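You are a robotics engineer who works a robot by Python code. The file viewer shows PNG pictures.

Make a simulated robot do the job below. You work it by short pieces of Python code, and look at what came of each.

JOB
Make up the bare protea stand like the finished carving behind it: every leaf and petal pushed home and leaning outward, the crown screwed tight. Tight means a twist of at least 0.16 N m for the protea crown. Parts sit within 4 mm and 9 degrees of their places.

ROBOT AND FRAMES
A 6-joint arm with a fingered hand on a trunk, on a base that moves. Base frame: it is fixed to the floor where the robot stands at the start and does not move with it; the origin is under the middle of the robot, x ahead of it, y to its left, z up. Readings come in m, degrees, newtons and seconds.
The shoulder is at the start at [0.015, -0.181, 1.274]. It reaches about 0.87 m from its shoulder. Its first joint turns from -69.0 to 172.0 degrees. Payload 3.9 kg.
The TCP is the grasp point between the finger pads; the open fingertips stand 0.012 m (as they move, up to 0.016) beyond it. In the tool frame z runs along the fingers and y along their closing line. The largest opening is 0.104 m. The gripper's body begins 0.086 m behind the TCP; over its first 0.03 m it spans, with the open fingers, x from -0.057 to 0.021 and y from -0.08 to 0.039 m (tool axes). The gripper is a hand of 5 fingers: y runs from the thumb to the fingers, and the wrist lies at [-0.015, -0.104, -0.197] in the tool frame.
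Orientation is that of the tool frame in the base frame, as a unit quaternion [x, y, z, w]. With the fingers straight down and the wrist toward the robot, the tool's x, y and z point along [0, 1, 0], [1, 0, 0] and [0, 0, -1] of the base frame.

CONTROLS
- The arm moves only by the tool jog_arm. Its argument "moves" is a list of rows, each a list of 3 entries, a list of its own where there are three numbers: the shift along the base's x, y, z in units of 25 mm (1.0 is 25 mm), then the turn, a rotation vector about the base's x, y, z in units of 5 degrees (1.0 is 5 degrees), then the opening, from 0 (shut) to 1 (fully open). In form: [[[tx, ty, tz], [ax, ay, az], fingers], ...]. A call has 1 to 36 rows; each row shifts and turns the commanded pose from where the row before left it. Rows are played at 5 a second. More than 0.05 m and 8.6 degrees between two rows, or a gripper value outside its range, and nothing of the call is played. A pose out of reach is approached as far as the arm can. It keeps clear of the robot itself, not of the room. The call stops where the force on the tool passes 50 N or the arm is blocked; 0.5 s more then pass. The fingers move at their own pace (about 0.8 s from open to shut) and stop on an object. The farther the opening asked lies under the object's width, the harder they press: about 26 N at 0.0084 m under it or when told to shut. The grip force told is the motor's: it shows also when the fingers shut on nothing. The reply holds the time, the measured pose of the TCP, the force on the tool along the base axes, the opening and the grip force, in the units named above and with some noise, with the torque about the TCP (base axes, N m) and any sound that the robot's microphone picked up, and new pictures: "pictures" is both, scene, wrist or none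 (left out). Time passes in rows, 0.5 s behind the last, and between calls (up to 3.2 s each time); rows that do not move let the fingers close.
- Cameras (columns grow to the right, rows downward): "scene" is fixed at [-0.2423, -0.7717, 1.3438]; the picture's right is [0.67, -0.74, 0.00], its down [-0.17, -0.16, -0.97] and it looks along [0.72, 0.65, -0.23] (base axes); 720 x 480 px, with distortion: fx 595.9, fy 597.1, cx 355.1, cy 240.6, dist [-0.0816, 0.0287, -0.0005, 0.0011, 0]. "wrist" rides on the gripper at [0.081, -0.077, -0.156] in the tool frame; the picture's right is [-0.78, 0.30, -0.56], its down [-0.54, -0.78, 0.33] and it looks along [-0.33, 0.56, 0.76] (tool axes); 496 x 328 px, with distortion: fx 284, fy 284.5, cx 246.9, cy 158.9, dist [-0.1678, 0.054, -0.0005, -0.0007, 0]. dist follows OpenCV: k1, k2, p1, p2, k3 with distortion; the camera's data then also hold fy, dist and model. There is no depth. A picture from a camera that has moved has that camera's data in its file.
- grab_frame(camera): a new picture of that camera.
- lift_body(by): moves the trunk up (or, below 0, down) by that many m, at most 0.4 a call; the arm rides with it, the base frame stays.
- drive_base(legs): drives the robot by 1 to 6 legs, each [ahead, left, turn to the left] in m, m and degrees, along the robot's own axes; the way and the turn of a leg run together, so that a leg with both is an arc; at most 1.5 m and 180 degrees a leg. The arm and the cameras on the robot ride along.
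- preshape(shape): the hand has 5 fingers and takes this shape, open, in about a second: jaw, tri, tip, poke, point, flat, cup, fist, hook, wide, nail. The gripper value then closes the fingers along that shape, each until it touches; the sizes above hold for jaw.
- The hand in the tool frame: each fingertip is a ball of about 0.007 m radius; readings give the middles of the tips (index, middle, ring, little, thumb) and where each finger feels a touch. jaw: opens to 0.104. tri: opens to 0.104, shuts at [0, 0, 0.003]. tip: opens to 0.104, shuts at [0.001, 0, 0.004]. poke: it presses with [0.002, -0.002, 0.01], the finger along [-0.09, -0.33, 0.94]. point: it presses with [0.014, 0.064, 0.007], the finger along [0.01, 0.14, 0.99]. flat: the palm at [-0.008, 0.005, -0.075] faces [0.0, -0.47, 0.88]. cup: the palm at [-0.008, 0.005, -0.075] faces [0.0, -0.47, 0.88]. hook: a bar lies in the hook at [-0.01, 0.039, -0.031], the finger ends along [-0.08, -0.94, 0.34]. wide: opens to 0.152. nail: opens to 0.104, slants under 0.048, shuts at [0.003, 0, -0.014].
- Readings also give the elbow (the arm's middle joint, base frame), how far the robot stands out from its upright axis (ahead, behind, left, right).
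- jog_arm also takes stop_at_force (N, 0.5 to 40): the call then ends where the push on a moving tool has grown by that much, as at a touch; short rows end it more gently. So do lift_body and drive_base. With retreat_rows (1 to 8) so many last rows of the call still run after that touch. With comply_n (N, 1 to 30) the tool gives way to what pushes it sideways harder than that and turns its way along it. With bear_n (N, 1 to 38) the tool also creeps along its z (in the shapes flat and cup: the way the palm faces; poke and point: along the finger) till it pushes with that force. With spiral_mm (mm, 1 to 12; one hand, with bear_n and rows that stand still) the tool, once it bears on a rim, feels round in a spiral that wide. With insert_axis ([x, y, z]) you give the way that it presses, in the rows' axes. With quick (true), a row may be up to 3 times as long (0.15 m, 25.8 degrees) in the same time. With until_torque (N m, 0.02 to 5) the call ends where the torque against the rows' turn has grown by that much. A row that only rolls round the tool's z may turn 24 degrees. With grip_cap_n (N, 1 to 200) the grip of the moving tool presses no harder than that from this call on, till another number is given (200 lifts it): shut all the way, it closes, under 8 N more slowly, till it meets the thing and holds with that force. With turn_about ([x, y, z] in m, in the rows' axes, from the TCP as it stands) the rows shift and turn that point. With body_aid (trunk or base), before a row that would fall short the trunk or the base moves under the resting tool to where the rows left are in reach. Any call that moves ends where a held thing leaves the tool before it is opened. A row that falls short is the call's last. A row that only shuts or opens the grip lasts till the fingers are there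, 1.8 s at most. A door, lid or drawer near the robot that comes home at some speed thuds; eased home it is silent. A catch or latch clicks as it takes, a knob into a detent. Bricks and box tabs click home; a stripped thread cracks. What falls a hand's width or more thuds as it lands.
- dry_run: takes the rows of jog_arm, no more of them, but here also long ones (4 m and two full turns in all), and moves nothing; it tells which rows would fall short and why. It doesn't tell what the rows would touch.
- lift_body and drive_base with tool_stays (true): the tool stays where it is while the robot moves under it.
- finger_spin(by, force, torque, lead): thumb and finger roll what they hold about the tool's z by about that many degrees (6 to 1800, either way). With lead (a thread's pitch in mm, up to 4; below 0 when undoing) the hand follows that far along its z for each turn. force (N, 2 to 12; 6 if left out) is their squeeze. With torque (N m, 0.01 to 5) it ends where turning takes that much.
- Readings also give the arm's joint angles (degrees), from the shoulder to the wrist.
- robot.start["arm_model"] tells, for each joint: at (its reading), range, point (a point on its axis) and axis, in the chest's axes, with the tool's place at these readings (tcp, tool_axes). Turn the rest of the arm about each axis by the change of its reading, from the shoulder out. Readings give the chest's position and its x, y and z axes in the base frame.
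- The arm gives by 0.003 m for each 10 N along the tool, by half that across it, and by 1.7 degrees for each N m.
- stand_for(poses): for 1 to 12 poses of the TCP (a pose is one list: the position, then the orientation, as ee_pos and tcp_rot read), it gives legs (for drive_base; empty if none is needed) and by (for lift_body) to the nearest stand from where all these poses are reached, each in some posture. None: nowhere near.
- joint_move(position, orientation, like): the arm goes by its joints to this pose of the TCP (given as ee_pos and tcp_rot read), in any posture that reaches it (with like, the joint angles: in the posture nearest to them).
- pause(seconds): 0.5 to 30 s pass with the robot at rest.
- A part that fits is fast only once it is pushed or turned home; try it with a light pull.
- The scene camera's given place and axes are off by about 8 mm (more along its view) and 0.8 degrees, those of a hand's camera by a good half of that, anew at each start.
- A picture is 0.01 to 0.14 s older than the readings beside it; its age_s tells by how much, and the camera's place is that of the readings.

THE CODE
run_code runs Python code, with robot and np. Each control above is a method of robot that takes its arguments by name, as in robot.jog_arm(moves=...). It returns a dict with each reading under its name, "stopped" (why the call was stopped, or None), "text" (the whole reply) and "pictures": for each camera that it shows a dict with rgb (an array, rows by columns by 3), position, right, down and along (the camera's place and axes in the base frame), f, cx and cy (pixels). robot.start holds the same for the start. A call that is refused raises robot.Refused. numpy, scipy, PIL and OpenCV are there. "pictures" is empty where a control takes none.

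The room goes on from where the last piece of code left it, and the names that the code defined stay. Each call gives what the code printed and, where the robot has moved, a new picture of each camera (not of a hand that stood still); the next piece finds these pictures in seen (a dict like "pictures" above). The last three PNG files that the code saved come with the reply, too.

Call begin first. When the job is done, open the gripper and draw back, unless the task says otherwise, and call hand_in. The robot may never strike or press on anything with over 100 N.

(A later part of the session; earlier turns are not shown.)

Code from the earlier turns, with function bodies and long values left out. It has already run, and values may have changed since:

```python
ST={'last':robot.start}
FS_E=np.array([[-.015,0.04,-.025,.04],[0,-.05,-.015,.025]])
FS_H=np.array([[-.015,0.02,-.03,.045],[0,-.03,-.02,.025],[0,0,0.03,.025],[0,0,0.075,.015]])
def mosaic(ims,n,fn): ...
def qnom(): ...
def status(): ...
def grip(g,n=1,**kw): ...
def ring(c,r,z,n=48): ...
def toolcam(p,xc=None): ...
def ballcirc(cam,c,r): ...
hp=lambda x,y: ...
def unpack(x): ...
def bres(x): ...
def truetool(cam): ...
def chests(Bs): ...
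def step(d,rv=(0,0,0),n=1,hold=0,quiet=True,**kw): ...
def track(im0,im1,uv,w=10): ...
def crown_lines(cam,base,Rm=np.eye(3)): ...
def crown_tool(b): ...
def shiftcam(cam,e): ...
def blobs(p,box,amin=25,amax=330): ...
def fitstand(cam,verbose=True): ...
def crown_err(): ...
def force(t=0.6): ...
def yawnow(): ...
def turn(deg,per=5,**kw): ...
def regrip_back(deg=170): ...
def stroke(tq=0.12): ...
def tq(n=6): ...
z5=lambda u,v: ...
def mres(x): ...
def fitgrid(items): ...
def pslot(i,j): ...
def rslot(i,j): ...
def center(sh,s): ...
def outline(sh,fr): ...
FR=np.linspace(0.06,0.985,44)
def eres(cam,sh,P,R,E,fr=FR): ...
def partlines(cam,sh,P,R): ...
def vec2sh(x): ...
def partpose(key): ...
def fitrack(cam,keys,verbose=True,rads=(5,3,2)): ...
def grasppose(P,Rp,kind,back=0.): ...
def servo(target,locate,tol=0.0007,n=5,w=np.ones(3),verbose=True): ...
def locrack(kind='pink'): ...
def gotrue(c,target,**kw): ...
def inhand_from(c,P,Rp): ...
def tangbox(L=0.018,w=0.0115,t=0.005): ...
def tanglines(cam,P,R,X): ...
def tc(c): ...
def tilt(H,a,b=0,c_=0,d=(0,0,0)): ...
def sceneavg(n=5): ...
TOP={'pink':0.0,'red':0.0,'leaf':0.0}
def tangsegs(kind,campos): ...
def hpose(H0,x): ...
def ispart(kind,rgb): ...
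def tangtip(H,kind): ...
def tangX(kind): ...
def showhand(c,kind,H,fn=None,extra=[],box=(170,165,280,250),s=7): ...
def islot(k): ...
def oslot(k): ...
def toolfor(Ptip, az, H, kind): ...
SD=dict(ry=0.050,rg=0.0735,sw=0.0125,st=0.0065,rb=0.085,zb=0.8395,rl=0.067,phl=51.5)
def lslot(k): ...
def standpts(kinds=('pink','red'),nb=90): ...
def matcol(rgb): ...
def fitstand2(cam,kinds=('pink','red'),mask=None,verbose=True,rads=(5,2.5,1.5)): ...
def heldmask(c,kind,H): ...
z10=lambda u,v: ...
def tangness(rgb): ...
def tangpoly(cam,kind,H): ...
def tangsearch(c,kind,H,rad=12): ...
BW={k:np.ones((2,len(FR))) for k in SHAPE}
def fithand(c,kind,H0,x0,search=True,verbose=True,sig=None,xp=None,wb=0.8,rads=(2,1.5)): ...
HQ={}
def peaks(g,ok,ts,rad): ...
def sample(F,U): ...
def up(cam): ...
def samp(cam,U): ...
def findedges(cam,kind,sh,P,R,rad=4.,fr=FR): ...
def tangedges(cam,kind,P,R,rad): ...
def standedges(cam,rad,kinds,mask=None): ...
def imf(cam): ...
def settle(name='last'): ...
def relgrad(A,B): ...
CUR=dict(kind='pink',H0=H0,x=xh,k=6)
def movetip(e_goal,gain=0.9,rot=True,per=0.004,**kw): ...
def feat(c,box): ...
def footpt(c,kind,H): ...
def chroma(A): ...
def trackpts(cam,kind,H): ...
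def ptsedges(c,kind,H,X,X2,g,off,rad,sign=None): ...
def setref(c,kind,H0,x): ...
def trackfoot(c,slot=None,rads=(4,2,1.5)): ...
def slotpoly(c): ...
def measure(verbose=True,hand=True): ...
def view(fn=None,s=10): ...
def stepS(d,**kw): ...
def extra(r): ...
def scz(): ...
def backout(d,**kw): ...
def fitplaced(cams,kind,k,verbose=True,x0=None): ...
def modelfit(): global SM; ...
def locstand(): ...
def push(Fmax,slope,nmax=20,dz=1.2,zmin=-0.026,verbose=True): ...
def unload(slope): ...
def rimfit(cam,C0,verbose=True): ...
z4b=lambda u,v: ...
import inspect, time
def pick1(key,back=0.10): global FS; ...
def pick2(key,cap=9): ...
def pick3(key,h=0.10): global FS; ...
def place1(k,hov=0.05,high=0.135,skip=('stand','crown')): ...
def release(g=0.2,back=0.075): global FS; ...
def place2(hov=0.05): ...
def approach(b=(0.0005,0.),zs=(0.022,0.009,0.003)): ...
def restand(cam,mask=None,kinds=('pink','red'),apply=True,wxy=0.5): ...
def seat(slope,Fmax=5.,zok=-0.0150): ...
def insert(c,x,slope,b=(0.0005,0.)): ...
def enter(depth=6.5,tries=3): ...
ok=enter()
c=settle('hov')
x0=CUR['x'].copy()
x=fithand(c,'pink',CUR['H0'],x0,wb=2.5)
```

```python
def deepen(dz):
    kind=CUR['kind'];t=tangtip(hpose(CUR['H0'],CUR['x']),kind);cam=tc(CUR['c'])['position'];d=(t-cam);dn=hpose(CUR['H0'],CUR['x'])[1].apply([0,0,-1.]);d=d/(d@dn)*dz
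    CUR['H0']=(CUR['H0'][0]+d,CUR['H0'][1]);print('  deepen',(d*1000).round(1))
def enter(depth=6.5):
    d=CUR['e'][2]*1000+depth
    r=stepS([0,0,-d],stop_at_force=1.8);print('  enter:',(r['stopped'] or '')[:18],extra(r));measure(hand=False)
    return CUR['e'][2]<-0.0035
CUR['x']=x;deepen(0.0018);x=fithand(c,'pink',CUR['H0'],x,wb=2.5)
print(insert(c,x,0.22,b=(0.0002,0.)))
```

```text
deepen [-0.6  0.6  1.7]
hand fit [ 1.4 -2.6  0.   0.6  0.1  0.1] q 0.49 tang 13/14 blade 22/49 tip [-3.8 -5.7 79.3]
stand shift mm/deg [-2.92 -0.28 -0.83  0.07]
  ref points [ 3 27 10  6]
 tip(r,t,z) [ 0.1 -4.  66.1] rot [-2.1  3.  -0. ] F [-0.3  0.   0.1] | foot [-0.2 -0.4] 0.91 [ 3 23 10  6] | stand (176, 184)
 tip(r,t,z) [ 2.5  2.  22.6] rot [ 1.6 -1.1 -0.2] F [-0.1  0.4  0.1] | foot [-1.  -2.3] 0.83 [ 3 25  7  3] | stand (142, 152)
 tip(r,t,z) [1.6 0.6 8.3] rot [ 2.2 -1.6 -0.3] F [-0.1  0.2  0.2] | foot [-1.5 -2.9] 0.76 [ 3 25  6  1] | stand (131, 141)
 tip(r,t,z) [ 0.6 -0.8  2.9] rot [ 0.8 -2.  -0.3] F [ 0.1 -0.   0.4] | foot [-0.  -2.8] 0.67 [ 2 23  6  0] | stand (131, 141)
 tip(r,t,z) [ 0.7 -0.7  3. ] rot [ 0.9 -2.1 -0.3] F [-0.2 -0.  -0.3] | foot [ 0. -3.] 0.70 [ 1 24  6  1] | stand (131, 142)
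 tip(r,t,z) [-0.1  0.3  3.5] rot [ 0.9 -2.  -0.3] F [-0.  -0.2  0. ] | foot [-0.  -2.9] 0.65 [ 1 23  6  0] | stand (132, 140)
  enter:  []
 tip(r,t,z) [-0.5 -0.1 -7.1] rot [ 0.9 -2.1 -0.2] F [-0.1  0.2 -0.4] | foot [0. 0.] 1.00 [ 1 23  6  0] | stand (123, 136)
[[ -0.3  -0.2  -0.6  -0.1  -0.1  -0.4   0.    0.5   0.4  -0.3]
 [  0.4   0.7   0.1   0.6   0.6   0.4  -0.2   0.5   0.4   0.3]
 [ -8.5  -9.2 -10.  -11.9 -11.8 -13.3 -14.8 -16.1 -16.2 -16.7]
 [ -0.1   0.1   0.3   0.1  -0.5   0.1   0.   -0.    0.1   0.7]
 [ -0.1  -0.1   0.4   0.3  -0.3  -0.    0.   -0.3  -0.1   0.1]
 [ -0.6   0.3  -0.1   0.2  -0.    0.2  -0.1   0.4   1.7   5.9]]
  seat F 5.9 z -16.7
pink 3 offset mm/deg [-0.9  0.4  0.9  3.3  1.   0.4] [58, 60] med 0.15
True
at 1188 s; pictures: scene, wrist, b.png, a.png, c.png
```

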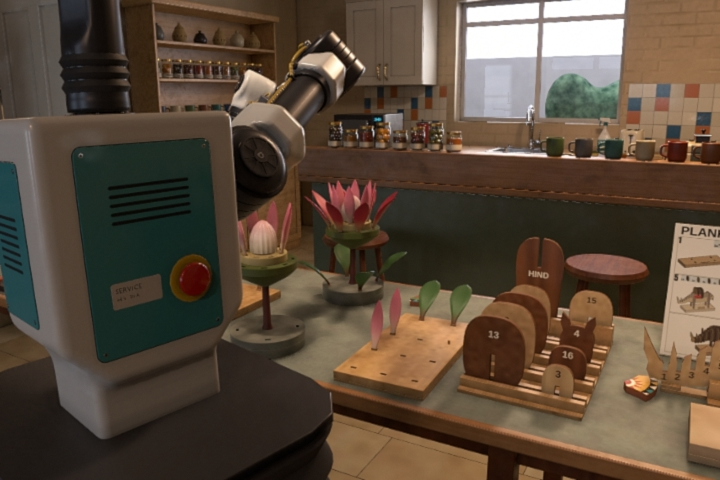

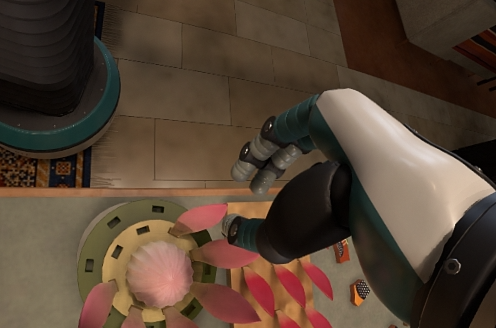

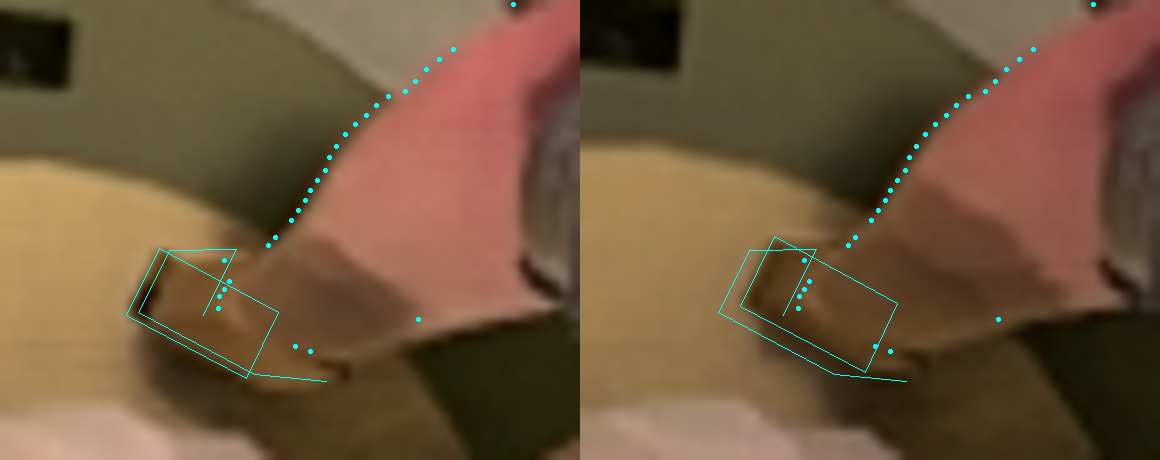

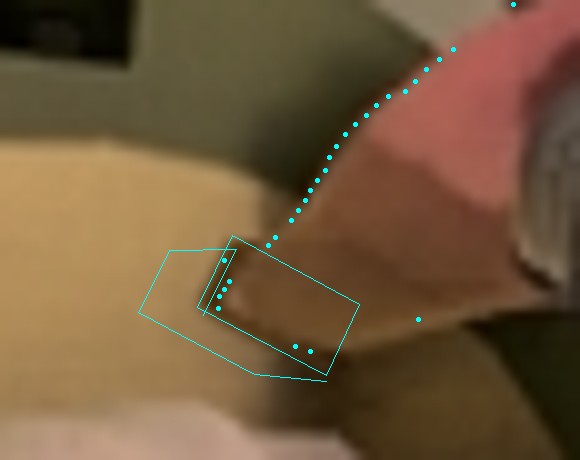

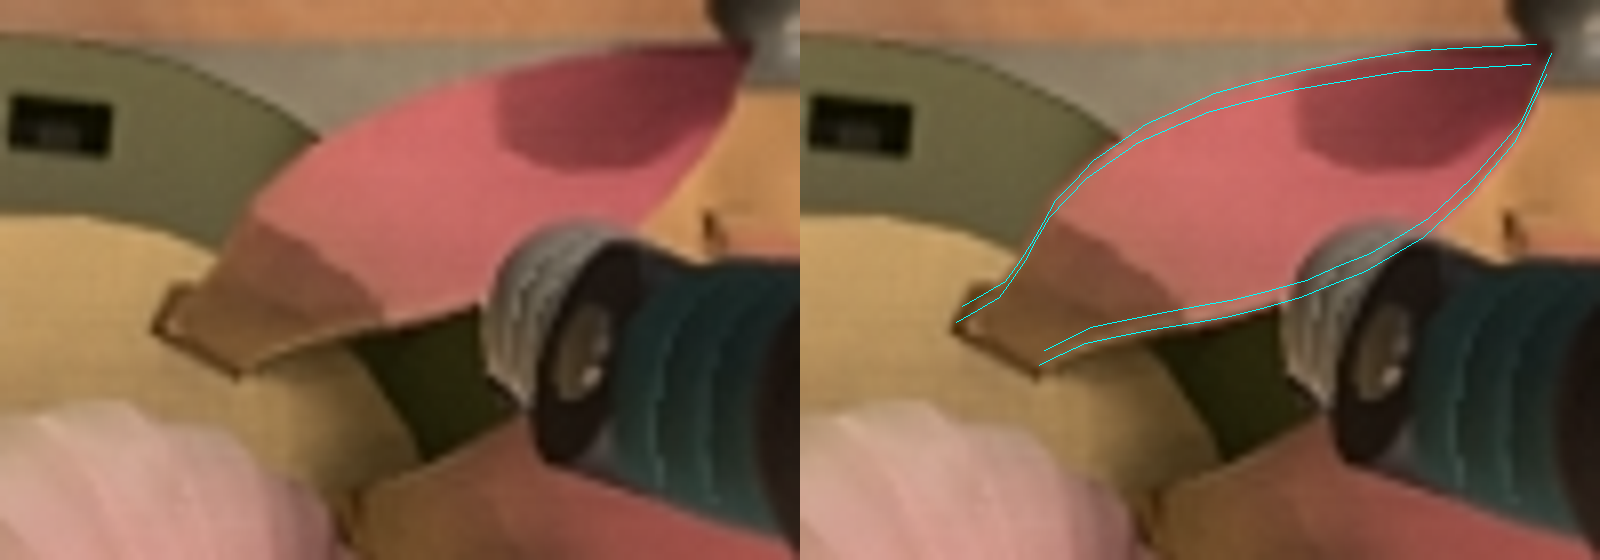

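```python
def pick2(key,cap=9):
    kind=key[0];P,Rp=partpose(key);g=grasppose(P,Rp,kind)
    c=locrack(kind);r=gotrue(c,grasppose(P,Rp,kind,0.055),stop_at_force=3);assert not r['stopped']
    c=servo(grasppose(P,Rp,kind,0.055),lambda:locrack(kind),tol=0.0015,n=2,verbose=False)
    r=gotrue(c,g,stop_at_force=3);assert not r['stopped'],r['text']
    c=servo(g,lambda:locrack(kind),w=np.array([.8,1,.5]),n=4);H0=inhand_from(c,P,Rp)
    grip(0.1,2);r=grip(0,6,grip_cap_n=cap);c=settle()
    print('gap',r['finger_gap'],'gf',r['grasp_force'],'F',ST['last']['mean force'])
    CUR.clear();CUR.update(kind=kind,H0=H0,x=np.zeros(6));print('H0',(H0[0]*1000).round(1),'tip',(tangtip(H0,kind)*1000).round(1))
    showhand(c,kind,H0,'a.png');return c
def insert(c,x,slope,b=(0.0003,0.)):
    kind=CUR['kind'];assert HQ['q']>0.3 and HQ['nt']>=7,'poor tang fit'
    restand(c,heldmask(c,kind,hpose(CUR['H0'],x)),wxy=0.3)
    CUR['x']=x;setref(c,kind,CUR['H0'],x)
    if not approach(b): view('b.png');return False
    i1=view();ok=enter();mosaic([i1,view()],2,'b.png')
    if not ok: print('not in');return False
    if not seat(slope): print('not seated');return False
    release();return True
backout(0.04)
key=('pink',1,0);c=pick1(key);c=pick2(key);c=pick3(key);pl=place1(4);c,x=place2();print(insert(c,x,0.22))
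```

```text
sc49 [ -33.  123.    0.   91.  -93.   40. -101.] [ 0.05 -0.25 67.88  1.19] m24 sv0.071 cl0.119
route clearance 0.055 [('lift', 1.25), ('xy', [0.05, -0.25]), ('turn', 67.88), ('lift', 1.19)]
  left over [ 0.0043 -0.0029 -0.0016] 0.3
t1207 p [ 0.6805 -0.001   0.983 ] F [0.4, -0.1, 0.4] T [-0.03, 0.02, 0.0] gap 0.0206 gf 0.1 J [-22.2, 123.2, 0.0, 85.1, -81.4, 50.5, -116.8] 
rack fit [81, 82] [-0.8 -0.8  0.2] [-0.2   0.02  0.02] rms 0.46
   err mm [-0.6  0.8  0.8] deg [ 0.2 -0.1 -0.3]
rack fit [82, 83] [-0.8 -0.9  0.1] [-0.18  0.02  0.01] rms 0.47
rack fit [79, 58] [-0.8 -0.6 -0.2] [-0.18  0.03 -0.04] rms 0.54
rack fit [42, 54] [-0.6 -1.6  0.4] [-0.05  0.    0.05] rms 0.57
   err mm [-1.3 -0.9  1.1] deg [-0.2  0.1  0.1]
rack fit [42, 56] [ 1.3 -1.   1.1] [-0.05 -0.02  0.04] rms 0.54
   err mm [-0.4  0.  -0.1] deg [-0.2  0.1  0.1]
gap 0.0018 gf 9.0 F [0.03, -0.18, 0.17]
H0 [-0.1 -5.5 60.7] tip [-0.2 -2.3 78.9]
lift None [-0.5, 0.3, -0.6] []
hand fit [-1.5  0.7 -0.  -0.6 -0.1  0. ] q 0.29 tang 15/15 blade 21/44 tip [ 0.1 -0.4 79. ]
  sc49 [-42. 121.   0.  73. -29.  76.  40.] [ 0.06 -0.21 93.08  1.32] m21 sv0.081 cl0.224
route clearance 0.046 [('lift', 1.32), ('xy', [0.06, -0.21]), ('turn', 93.08), ('lift', 1.32)]
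  left over [-0.0019  0.0011 -0.0006] 0.4
t1237 p [0.4986 0.2007 1.2282] F [0.4, -0.3, -0.1] T [0.0, 0.03, 0.0] gap 0.0026 gf 8.7 J [-26.8, 125.7, 0.0, 68.6, -29.1, 93.7, 45.4] 
hand fit [ 0.1  0.6 -0.2 -0.9 -0.2  0.1] q 0.71 tang 16/17 blade 19/43 tip [-0.4 -2.6 79. ]
stand fit [43 51  0 24 57  0] [ 1.2  2.  -0.1] [ 0.   -0.02 -0.11] med 0.15
hand fit [-2.3  0.6 -0.  -1.  -0.  -0. ] q 0.58 tang 12/12 blade 10/39 tip [-0.3  0.6 79. ]
stand shift mm/deg [-1.69 -1.51  0.23  0.13]
  ref points [ 7 30 10  8]
 tip(r,t,z) [ 1.5  1.2 49.8] rot [ 0.3 -1.4 -0.6] F [-0.3  0.1 -0.4] | foot [-0.4  0.6] 0.89 [ 6 29  9  5] | stand (128, 156)
 tip(r,t,z) [ 2.3 -1.3 21.5] rot [-0.5 -0.8  0.1] F [ 0.1 -0.1 -0. ] | foot [-0.5  0.7] 0.82 [ 7 29  9  0] | stand (116, 134)
 tip(r,t,z) [-2.  -1.7 10.3] rot [-0.8  1.1  0.1] F [-0.1 -0.3 -0.1] | foot [-1.   2.9] 0.76 [ 5 26 10  1] | stand (111, 126)
 tip(r,t,z) [-0.1  0.6  2.5] rot [-0.2  1.1 -0. ] F [ 0.5 -0.2 -0.2] | foot [-1.2  2.9] 0.73 [ 7 26  6  1] | stand (104, 114)
 tip(r,t,z) [0.5 0.6 3. ] rot [-0.4  1.  -0. ] F [ 0.2 -0.2 -0.5] | foot [-1.1  2.8] 0.69 [ 5 26  7  0] | stand (98, 111)
 tip(r,t,z) [0.4 0.8 2.9] rot [-0.3  1.1 -0.1] F [-0.3 -0.  -0. ] | foot [-1.1  2.8] 0.76 [ 6 27  7  2] | stand (104, 112)
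 tip(r,t,z) [ 0.1 -0.3  3.1] rot [-0.3  1.  -0. ] F [0.  0.1 0.1] | foot [-1.   2.8] 0.73 [ 5 27  6  2] | stand (99, 112)
  enter:  []
 tip(r,t,z) [ 1.1 -0.1 -6.5] rot [-0.3  1.1  0. ] F [-0.3 -0.   0. ] | foot [0. 0.] 1.00 [ 5 27  6  2] | stand (92, 107)
[[  0.9   1.    0.3   0.8   0.4   0.3   0.3]
 [  0.2  -0.4   0.5  -0.1   0.1  -0.3  -0.4]
 [ -8.   -9.8 -10.5 -10.6 -12.2 -12.6 -13.1]
 [ -0.3  -0.2   0.3  -0.4  -0.3   0.3   0.3]
 [  0.1  -0.    0.1  -0.1   0.3  -0.3   0.2]
 [ -0.3  -0.2  -0.2   1.3   2.9   3.1   5.6]]
  seat F 5.6 z -13.1
not seated
False
at 1263 s; pictures: scene, wrist, b.png, a.png
```

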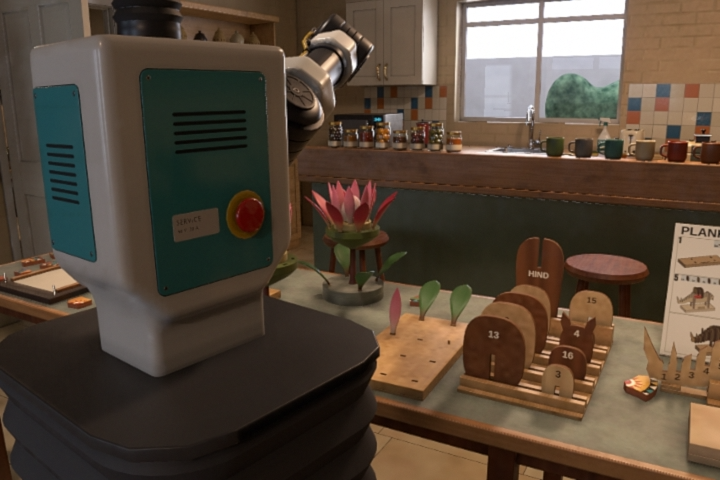

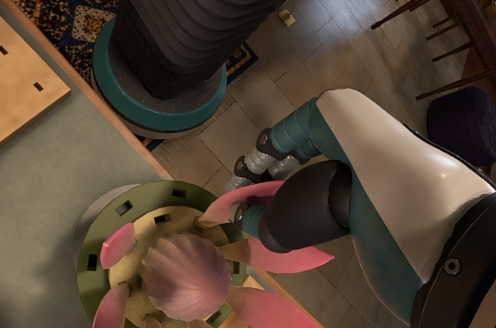

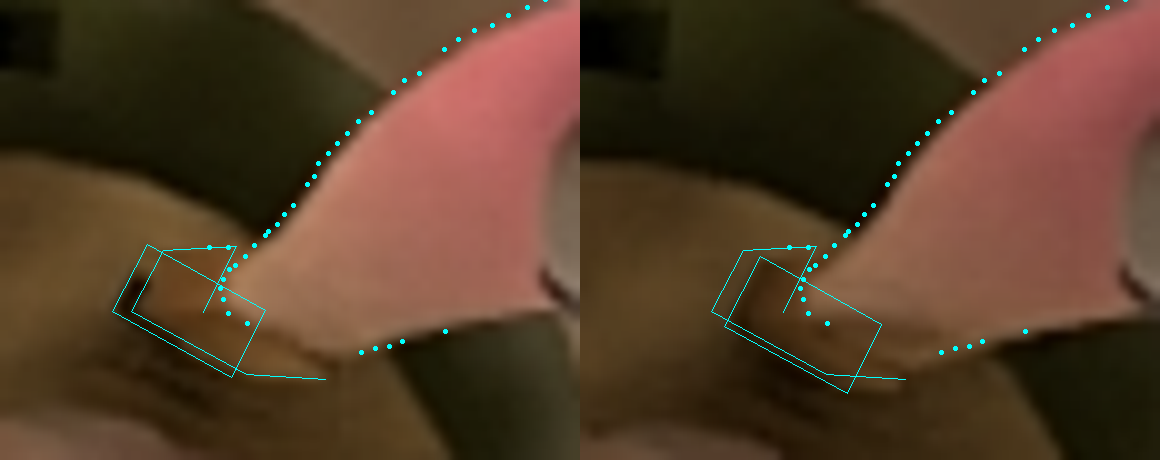

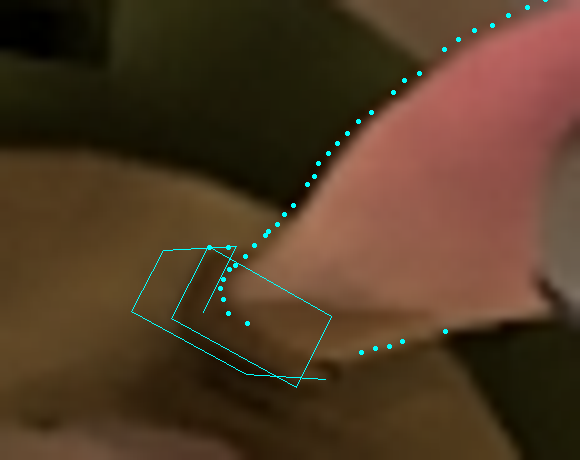

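```python
def push(Fmax,slope,nmax=30,dz=1.2,zmin=-0.026,zok=-0.0152,verbose=True):
    log=[]
    for i in range(nmax):
        f=CUR['f'];er=f[0]-slope*max(f[2],0);dr=np.clip(er*0.35,-0.8,0.8);dt=np.clip(f[1]*0.2,-.5,.5)
        high=f[2]>Fmax-1.5 and (abs(er)>0.5 and CUR['e'][2]>zok)
        d=0. if high else dz
        if f[2]>Fmax+1.5: d=-0.5
        r=stepS([dr-(0.5*slope*d*(f[2]>1.5) if d>0 else 0)+(np.sign(er)*0.2 if high else 0),dt,-d],per=0.0007,stop_at_force=7)
        if extra(r): print(extra(r))
        measure(hand=False,verbose=False);log.append(np.r_[CUR['e']*1000,CUR['f']]);f=CUR['f']
        if (f[2]>Fmax and (CUR['e'][2]<zok or abs(f[0]-slope*f[2])<0.5)) or CUR['e'][2]<zmin:break
    if verbose: print(np.array(log).round(1).T)
if seat(0.25): release()
```

```text
[[  0.4  -1.1  -1.3  -2.3]
 [ -0.3  -0.4  -0.4   0.3]
 [-13.  -15.7 -16.3 -16.4]
 [  0.4   0.1   0.7   1.3]
 [  0.1   0.    0.1  -0.5]
 [  5.5   0.1   3.3   5.6]]
  seat F 5.6 z -16.4
pink 4 offset mm/deg [-1.4  1.3 -0.5  2.4  1.2  0.1] [63, 68] med 0.19
at 1279 s; pictures: scene, wrist, a.png, c.png
```

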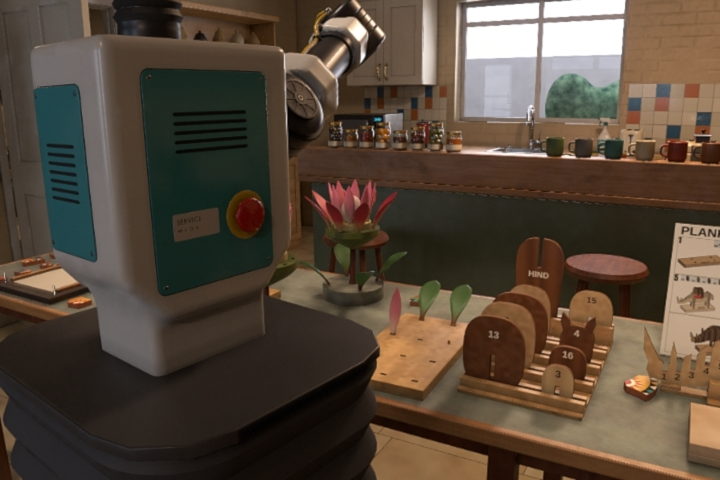

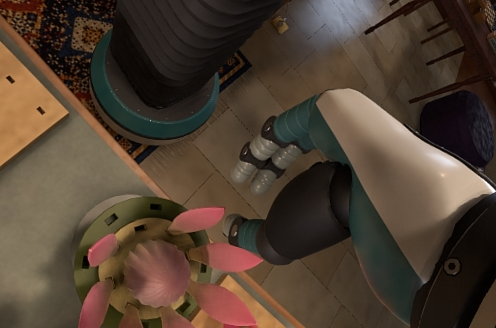

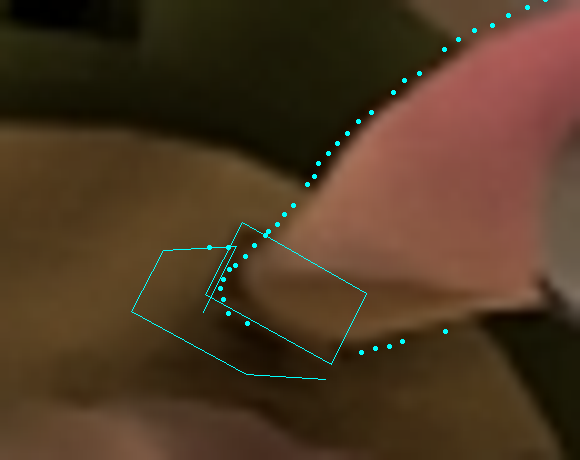

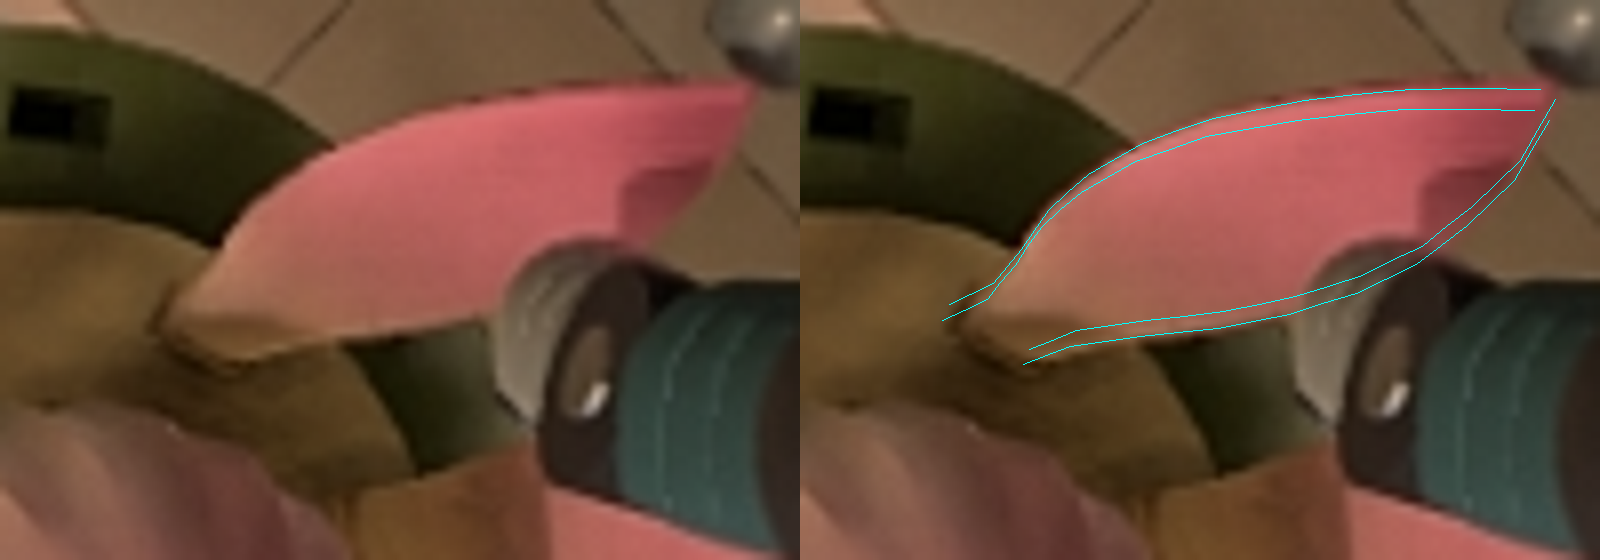

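```python
backout(0.04)
key=('pink',2,0);c=pick1(key);c=pick2(key);c=pick3(key);pl=place1(5);c,x=place2()
```

```text
sc48 [ -34.  125.    0.   88.  -89.   40. -101.] [ 0.14 -0.27 71.31  1.18] m22 sv0.071 cl0.134
route clearance 0.047 [('lift', 1.32), ('xy', [0.14, -0.27]), ('turn', 71.31), ('lift', 1.18)]
  left over [-0.0069  0.0109 -0.0033] 0.6
t1295 p [0.7699 0.0249 0.9842] F [0.2, -0.1, 0.1] T [0.05, 0.0, -0.02] gap 0.0217 gf 0.0 J [-24.6, 127.1, 0.0, 83.0, -77.4, 49.8, -114.5] 
rack fit [81] [-3.2 -0.1 -0. ] [-0.04  0.02 -0.01] rms 0.33
   err mm [2.2 0.7 0.8] deg [-0.3  0.   0.1]
rack fit [83] [-2.2 -0.7  0.3] [-0.04  0.02 -0.01] rms 0.32
   err mm [0.4 0.1 1.3] deg [-0.3 -0.   0.1]
rack fit [81] [-2.2 -0.6  0.3] [-0.04  0.02 -0.01] rms 0.33
rack fit [73] [-2.  -1.2  0.7] [-0.06  0.02 -0.02] rms 0.38
rack fit [46] [-0.2 -1.5  0.9] [-0.02 -0.   -0.01] rms 0.56
   err mm [-0.7  0.1 -1.2] deg [0.2 0.2 0.1]
gap 0.0 gf 8.9 F [0.27, 0.07, 0.43]
H0 [ 0.5 -5.5 61.8] tip [ 0.5 -2.4 80. ]
lift None [-0.1, 0.3, 1.1] []
hand fit [-0.8  0.1  0.1 -1.1 -0.3  0.1] q 0.28 tang 10/10 blade 23/43 tip [-0.5 -1.6 80.1]
  sc46 [-38. 126.   0.  98. -53.  73.  10.] [ 0.09 -0.06 77.82  1.34] m19 sv0.095 cl0.224
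route clearance 0.050 [('lift', 1.34), ('xy', [0.09, -0.06]), ('turn', 77.82), ('lift', 1.34)]
  left over [ 0.0073 -0.0004 -0.0019] 0.3
t1324 p [0.537  0.1711 1.2295] F [0.5, 0.4, -1.0] T [0.01, -0.02, -0.01] gap 0.0 gf 9.2 J [-11.6, 120.1, 0.0, 95.9, -55.6, 100.5, 9.5] 
hand fit [-1.6  0.6 -0.2 -1.2 -0.2  0.1] q 0.65 tang 15/17 blade 9/33 tip [ 0.1 -0.5 80.2]
stand fit [44 43  0 12 41  0] [-0.4  3.6 -0.8] [ 0.01 -0.    0.03] med 0.17
hand fit [-0.9  0.7 -0.2 -1.3 -0.1  0. ] q 0.69 tang 14/17 blade 11/34 tip [ 0.1 -1.3 80.1]
at 1329 s; pictures: scene, wrist, b.png, a.png
```

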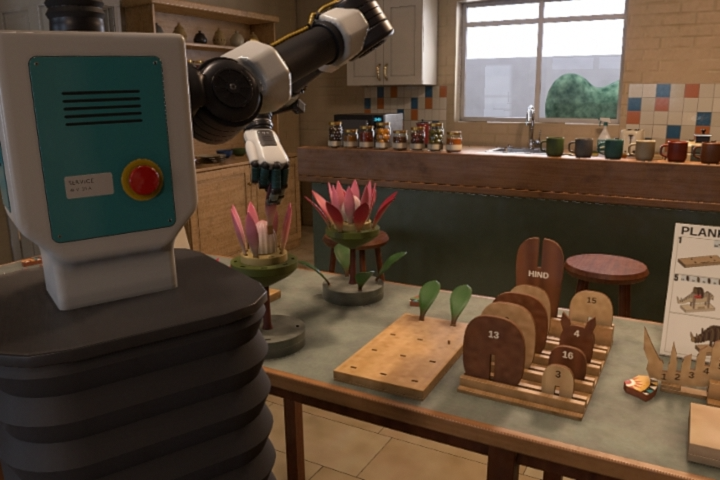

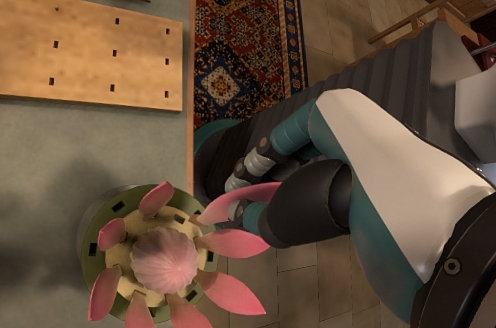

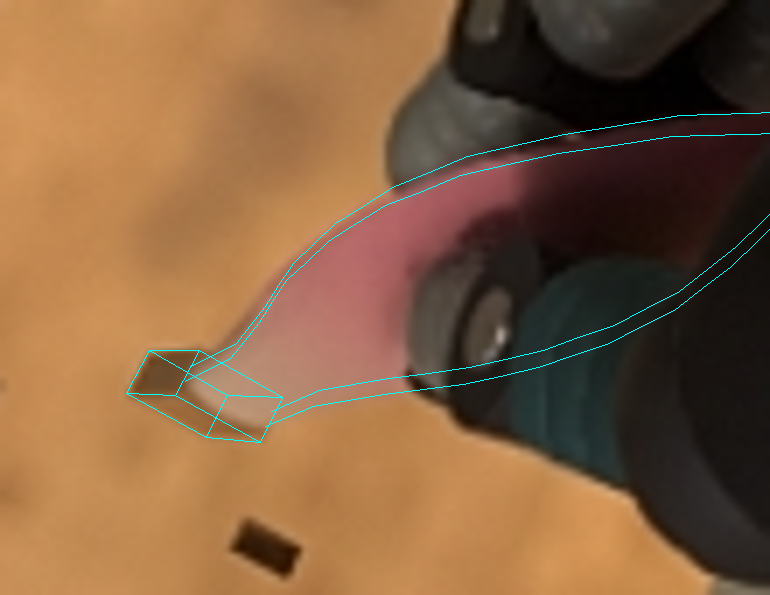

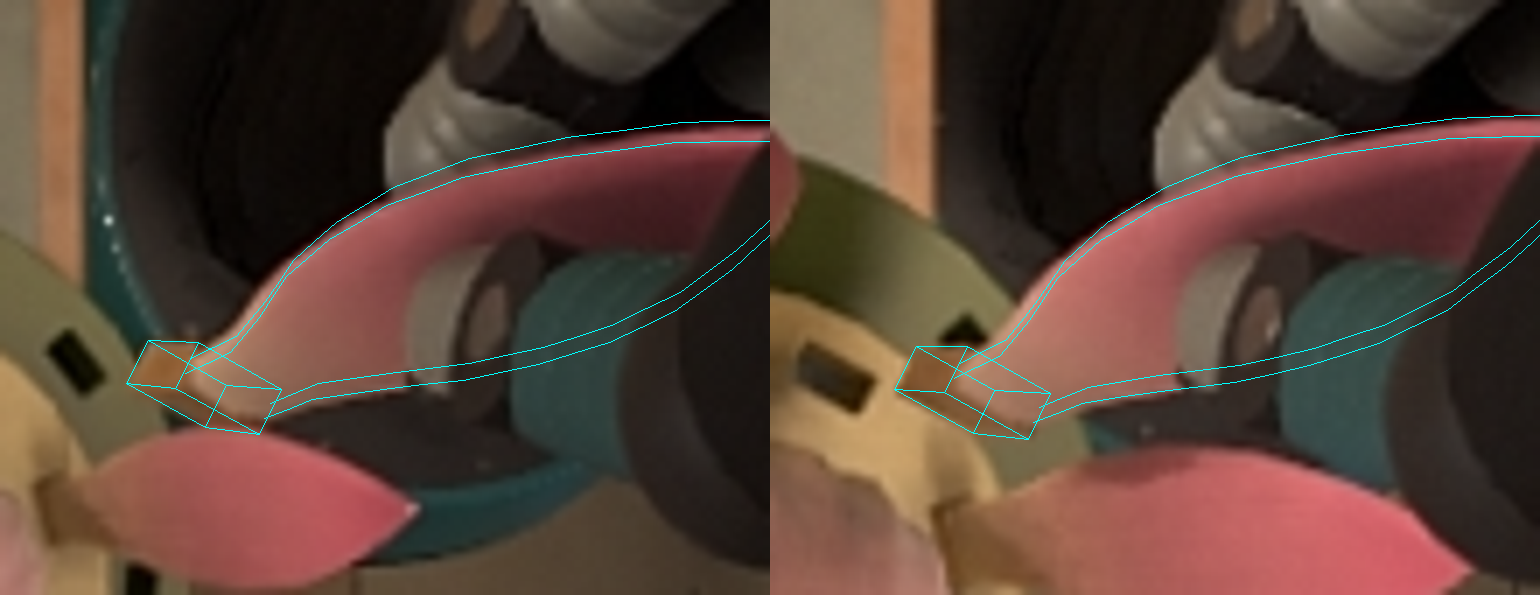

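```python
print(insert(c,x,0.25))
```

```text
stand shift mm/deg [ 0.41 -1.    0.79 -0.19]
  ref points [ 5 26 10 15]
 tip(r,t,z) [-0.2 -0.4 50.7] rot [-0.9  0.9  0.3] F [-0.   0.5  0.1] | foot [-0.2  0.1] 0.80 [ 3 17 10 15] | stand (109, 131)
 tip(r,t,z) [ 0.2  0.7 21.5] rot [0.3 0.2 0.1] F [-0.1 -0.5 -0.3] | foot [0.1 0.1] 0.77 [ 4 22  9  8] | stand (90, 105)
 tip(r,t,z) [0.3 0.9 9.1] rot [ 1.  -0.5  0.1] F [0.2 0.2 0.3] | foot [ 0.1 -0.3] 0.64 [ 4 20 10  2] | stand (79, 91)
 tip(r,t,z) [ 1.3 -0.3  2.8] rot [ 1.  -0.5  0.1] F [ 0.1  0.6 -0.3] | foot [ 0.2 -0.4] 0.61 [ 4 18 10  2] | stand (78, 90)
 tip(r,t,z) [0.6 0.1 2.6] rot [ 1.1 -0.6  0. ] F [0.  0.1 0.4] | foot [ 0.2 -0.4] 0.59 [ 3 18 10  2] | stand (77, 93)
  enter:  []
 tip(r,t,z) [ 0.7  0.2 -5.9] rot [ 1.1 -0.6  0.1] F [ 0.2 -0.  -0. ] | foot [0. 0.] 1.00 [ 3 18 10  2] | stand (71, 86)
[[  1.    0.5   0.7   0.7   0.6   0.5   0.8   1.3   0.7   0.5]
 [  0.1   0.7   0.1  -0.6   0.2  -0.3  -0.2  -0.1   0.    0.3]
 [ -6.8  -8.1 -10.  -11.3 -12.4 -13.2 -14.3 -15.3 -15.5 -15.7]
 [  0.2  -0.   -0.1  -0.2   0.1   0.2  -0.1   0.3   0.6   1. ]
 [  0.1   0.1   0.4   0.7   0.3  -0.2   0.1  -0.   -0.2   0.5]
 [ -0.1   0.7   0.3   0.7   0.3   0.9   0.6   0.3   3.7   5.7]]
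  seat F 5.7 z -15.7
pink 5 offset mm/deg [-0.2 -0.   0.   2.5  1.   0.2] [36, 41] med 0.16
True
at 1361 s; pictures: scene, wrist, b.png, a.png, c.png
```

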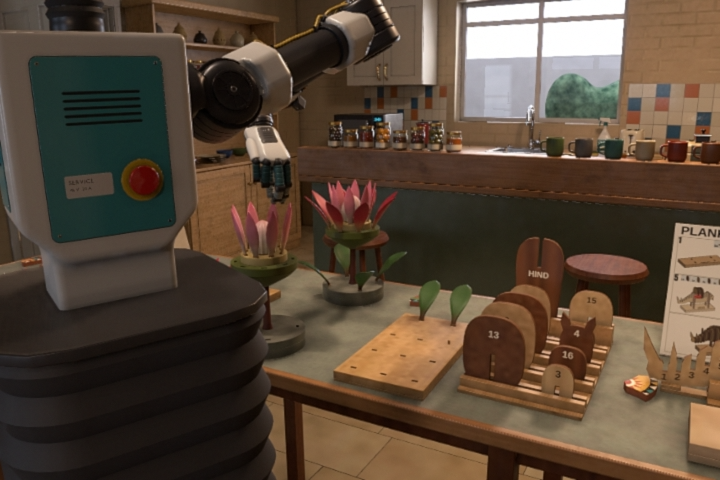

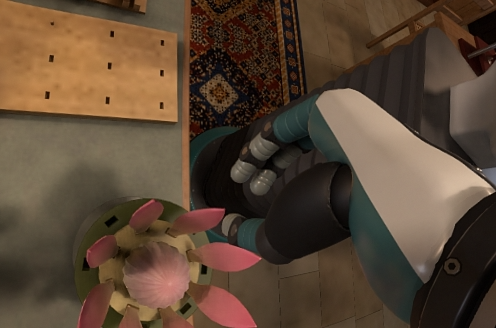

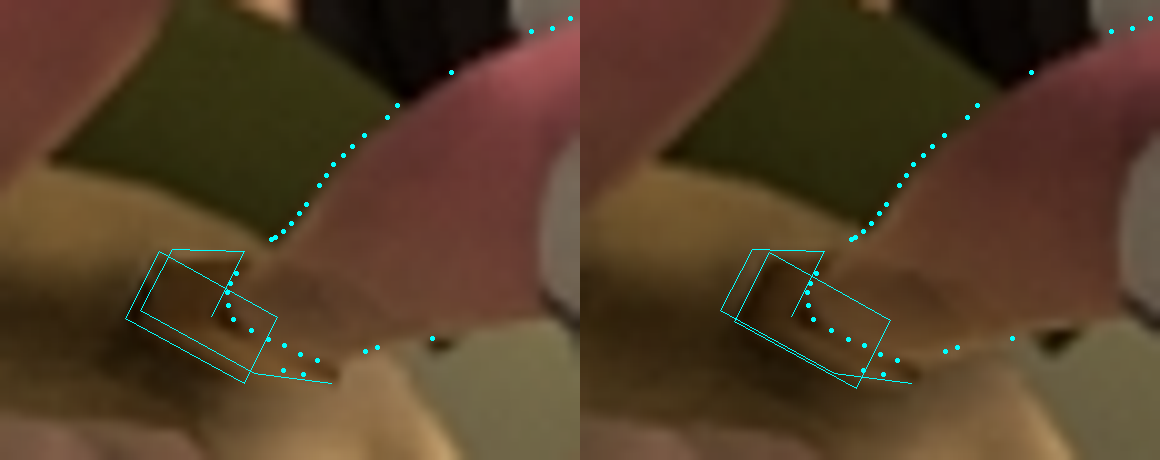

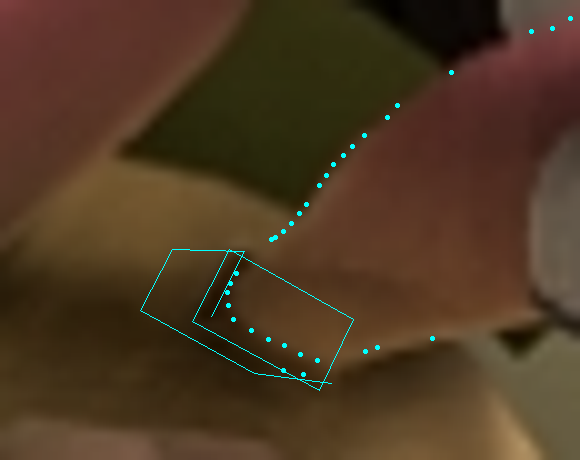

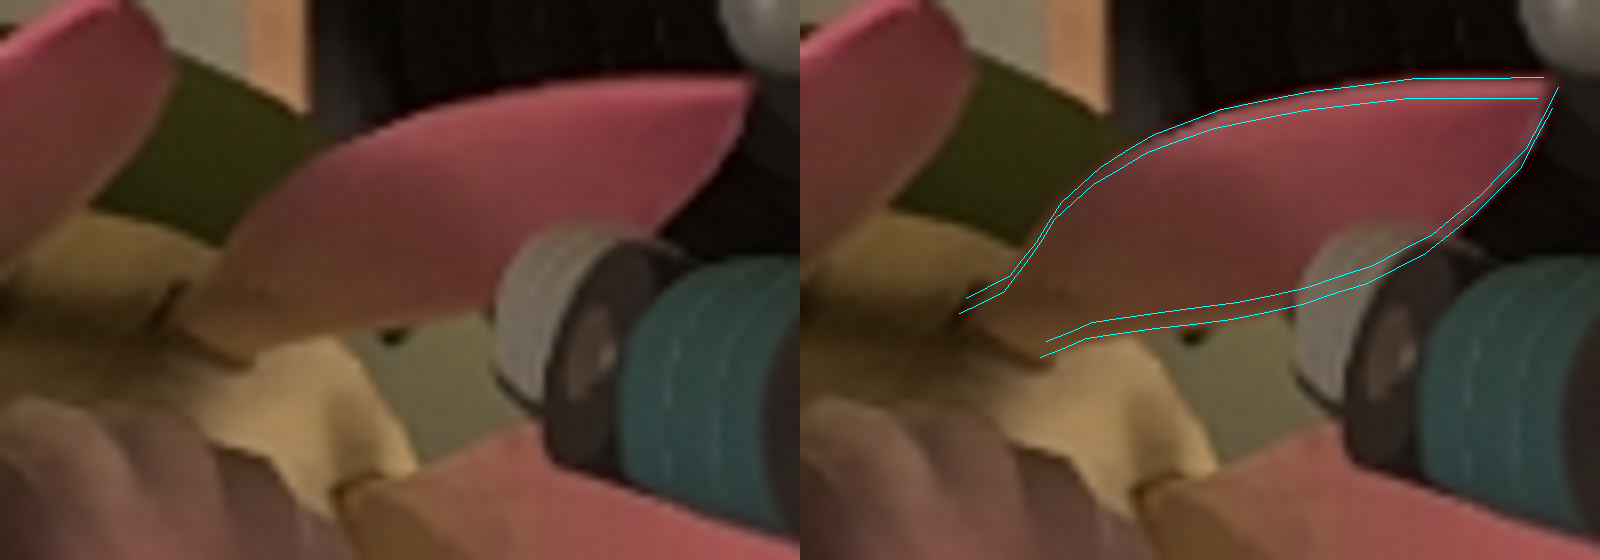

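```python
backout(0.04)
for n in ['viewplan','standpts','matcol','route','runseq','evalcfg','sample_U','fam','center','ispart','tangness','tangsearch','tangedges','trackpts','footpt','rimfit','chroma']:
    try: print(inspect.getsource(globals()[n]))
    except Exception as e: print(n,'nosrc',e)
print(TOP,SD,FS_E,FS_H,{k:v.shape for k,v in BW.items()},len(FR))
```

```text
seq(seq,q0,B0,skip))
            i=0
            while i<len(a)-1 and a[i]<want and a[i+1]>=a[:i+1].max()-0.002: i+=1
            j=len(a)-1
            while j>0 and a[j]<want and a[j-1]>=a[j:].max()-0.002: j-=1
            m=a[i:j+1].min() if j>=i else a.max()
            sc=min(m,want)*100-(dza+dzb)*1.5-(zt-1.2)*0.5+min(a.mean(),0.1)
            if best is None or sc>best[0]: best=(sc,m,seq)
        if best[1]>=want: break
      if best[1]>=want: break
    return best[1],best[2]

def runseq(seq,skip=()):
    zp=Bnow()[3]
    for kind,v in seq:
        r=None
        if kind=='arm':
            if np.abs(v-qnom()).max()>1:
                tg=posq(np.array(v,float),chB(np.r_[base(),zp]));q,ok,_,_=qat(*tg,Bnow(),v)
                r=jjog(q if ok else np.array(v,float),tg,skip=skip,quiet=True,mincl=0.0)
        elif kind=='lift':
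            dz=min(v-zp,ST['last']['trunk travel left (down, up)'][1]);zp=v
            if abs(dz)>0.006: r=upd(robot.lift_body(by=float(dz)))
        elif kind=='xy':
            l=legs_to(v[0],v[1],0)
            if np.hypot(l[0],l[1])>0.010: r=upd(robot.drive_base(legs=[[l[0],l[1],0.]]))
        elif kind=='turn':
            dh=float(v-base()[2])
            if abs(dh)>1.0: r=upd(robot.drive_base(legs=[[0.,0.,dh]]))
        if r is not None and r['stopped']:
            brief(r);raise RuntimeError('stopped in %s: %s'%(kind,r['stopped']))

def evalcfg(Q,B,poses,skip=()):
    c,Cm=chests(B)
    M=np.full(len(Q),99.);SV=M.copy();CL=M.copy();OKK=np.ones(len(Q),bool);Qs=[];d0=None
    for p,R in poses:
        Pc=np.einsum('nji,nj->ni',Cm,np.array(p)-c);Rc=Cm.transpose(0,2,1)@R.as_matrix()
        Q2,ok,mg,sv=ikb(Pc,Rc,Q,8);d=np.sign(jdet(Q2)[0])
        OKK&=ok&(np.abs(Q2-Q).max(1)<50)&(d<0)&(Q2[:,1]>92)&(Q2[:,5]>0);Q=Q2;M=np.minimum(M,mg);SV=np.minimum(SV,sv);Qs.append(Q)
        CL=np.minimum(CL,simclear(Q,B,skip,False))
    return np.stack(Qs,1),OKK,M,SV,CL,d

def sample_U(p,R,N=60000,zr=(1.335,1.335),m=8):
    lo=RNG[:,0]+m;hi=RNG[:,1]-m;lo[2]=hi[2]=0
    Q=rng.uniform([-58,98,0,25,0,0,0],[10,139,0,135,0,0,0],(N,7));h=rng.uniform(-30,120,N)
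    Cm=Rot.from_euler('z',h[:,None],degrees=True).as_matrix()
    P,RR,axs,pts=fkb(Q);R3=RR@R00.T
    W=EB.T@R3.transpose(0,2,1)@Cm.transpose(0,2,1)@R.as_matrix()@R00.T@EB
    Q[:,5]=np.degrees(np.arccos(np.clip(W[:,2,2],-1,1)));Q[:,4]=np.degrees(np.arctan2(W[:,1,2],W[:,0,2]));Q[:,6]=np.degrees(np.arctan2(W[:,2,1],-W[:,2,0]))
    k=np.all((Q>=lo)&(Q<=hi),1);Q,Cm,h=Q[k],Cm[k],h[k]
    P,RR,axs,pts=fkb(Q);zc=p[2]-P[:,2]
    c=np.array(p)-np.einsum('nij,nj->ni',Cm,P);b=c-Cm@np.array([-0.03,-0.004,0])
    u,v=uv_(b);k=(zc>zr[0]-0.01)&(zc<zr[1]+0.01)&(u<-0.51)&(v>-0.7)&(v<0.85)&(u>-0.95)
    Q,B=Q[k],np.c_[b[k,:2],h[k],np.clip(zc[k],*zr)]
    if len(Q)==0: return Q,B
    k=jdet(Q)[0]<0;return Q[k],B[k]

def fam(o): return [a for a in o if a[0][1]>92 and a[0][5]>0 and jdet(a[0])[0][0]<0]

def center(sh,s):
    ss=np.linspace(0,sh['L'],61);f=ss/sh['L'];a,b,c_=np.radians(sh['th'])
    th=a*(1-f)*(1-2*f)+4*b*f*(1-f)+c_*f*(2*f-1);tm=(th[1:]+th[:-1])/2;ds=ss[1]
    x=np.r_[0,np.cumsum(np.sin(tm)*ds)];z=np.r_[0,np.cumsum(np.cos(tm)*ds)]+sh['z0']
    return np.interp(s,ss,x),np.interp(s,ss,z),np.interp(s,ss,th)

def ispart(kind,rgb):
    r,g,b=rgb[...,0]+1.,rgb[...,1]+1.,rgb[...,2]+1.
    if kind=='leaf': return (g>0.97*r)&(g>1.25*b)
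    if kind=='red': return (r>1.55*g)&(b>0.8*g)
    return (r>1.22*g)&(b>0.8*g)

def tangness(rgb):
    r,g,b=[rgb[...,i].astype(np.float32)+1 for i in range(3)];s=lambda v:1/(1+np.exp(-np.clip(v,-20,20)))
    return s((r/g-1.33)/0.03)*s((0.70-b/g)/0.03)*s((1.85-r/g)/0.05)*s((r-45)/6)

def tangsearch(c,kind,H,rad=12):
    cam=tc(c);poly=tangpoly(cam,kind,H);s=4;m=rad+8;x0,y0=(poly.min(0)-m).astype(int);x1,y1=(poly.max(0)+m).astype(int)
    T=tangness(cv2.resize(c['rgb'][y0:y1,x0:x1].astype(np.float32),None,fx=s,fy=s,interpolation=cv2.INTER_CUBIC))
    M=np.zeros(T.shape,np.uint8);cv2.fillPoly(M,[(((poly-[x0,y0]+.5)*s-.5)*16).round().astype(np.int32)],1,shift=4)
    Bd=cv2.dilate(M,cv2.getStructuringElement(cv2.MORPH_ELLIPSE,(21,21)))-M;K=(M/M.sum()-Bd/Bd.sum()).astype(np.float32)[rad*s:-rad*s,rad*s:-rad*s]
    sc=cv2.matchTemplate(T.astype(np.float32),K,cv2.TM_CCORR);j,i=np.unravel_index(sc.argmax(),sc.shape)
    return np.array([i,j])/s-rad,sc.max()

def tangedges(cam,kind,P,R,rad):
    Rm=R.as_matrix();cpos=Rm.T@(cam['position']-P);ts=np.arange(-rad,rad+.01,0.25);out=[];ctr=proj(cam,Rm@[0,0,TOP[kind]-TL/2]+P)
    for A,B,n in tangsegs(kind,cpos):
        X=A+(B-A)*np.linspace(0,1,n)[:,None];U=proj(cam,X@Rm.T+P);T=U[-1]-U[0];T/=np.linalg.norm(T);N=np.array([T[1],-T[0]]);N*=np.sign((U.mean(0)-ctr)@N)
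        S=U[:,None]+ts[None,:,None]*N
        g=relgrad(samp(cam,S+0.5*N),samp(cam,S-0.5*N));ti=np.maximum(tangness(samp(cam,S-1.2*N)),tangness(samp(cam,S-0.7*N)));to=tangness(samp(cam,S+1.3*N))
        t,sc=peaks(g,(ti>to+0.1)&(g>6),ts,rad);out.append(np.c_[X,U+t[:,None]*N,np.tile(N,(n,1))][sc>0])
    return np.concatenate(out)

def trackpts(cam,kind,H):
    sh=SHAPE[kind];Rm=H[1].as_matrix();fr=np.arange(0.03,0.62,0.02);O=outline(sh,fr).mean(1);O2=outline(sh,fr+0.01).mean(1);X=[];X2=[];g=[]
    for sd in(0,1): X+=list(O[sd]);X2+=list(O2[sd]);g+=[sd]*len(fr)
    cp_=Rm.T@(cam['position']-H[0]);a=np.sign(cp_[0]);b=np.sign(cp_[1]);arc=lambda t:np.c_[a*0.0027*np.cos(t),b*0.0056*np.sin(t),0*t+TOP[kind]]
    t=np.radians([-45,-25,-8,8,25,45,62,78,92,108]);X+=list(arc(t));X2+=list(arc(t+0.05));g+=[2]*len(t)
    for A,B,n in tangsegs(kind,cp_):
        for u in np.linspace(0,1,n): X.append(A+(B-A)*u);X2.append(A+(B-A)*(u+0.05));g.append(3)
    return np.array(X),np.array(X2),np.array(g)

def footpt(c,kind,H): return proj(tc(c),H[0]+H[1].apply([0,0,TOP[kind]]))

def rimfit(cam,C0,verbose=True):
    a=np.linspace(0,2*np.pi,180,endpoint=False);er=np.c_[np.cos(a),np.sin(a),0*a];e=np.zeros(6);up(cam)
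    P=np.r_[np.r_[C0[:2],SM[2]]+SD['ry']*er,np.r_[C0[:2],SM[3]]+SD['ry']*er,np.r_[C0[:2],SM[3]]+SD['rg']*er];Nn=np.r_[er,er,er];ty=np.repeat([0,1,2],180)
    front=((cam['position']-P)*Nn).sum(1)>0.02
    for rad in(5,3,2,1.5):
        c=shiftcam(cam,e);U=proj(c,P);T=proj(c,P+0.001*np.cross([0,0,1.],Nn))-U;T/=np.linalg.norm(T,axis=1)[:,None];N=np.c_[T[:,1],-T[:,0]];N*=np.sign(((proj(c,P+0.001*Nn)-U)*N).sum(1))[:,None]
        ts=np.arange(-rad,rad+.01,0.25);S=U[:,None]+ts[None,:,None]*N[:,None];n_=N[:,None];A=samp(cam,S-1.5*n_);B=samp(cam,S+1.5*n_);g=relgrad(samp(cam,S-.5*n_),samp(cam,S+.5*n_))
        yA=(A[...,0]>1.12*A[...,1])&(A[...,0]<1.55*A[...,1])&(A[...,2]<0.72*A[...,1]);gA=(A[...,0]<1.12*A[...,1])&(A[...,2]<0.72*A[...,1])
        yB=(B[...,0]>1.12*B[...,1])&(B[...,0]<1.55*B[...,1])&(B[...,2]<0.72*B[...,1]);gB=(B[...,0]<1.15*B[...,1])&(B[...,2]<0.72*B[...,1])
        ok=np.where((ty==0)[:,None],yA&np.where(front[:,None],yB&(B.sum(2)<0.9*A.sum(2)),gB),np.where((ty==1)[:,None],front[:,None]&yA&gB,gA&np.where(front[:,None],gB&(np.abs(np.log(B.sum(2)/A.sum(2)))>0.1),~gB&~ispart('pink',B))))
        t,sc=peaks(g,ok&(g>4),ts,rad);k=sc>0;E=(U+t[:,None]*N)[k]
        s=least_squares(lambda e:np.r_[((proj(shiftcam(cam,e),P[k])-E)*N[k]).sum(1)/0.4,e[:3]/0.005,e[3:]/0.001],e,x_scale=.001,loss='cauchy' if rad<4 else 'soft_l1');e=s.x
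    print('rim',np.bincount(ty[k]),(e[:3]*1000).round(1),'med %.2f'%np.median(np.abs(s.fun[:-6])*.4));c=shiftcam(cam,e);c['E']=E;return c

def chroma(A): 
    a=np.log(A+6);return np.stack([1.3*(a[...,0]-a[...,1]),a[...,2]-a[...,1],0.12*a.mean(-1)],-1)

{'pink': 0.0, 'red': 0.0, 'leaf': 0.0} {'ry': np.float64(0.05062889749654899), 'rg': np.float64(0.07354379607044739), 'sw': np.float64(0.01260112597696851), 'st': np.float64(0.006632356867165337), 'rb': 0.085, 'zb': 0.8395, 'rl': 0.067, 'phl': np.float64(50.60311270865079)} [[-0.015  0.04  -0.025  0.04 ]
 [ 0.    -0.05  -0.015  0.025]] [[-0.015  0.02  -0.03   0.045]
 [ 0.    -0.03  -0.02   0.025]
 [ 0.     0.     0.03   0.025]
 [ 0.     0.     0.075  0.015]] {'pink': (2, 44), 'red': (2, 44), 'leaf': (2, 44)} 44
at 1363 s; pictures: scene, wrist
```

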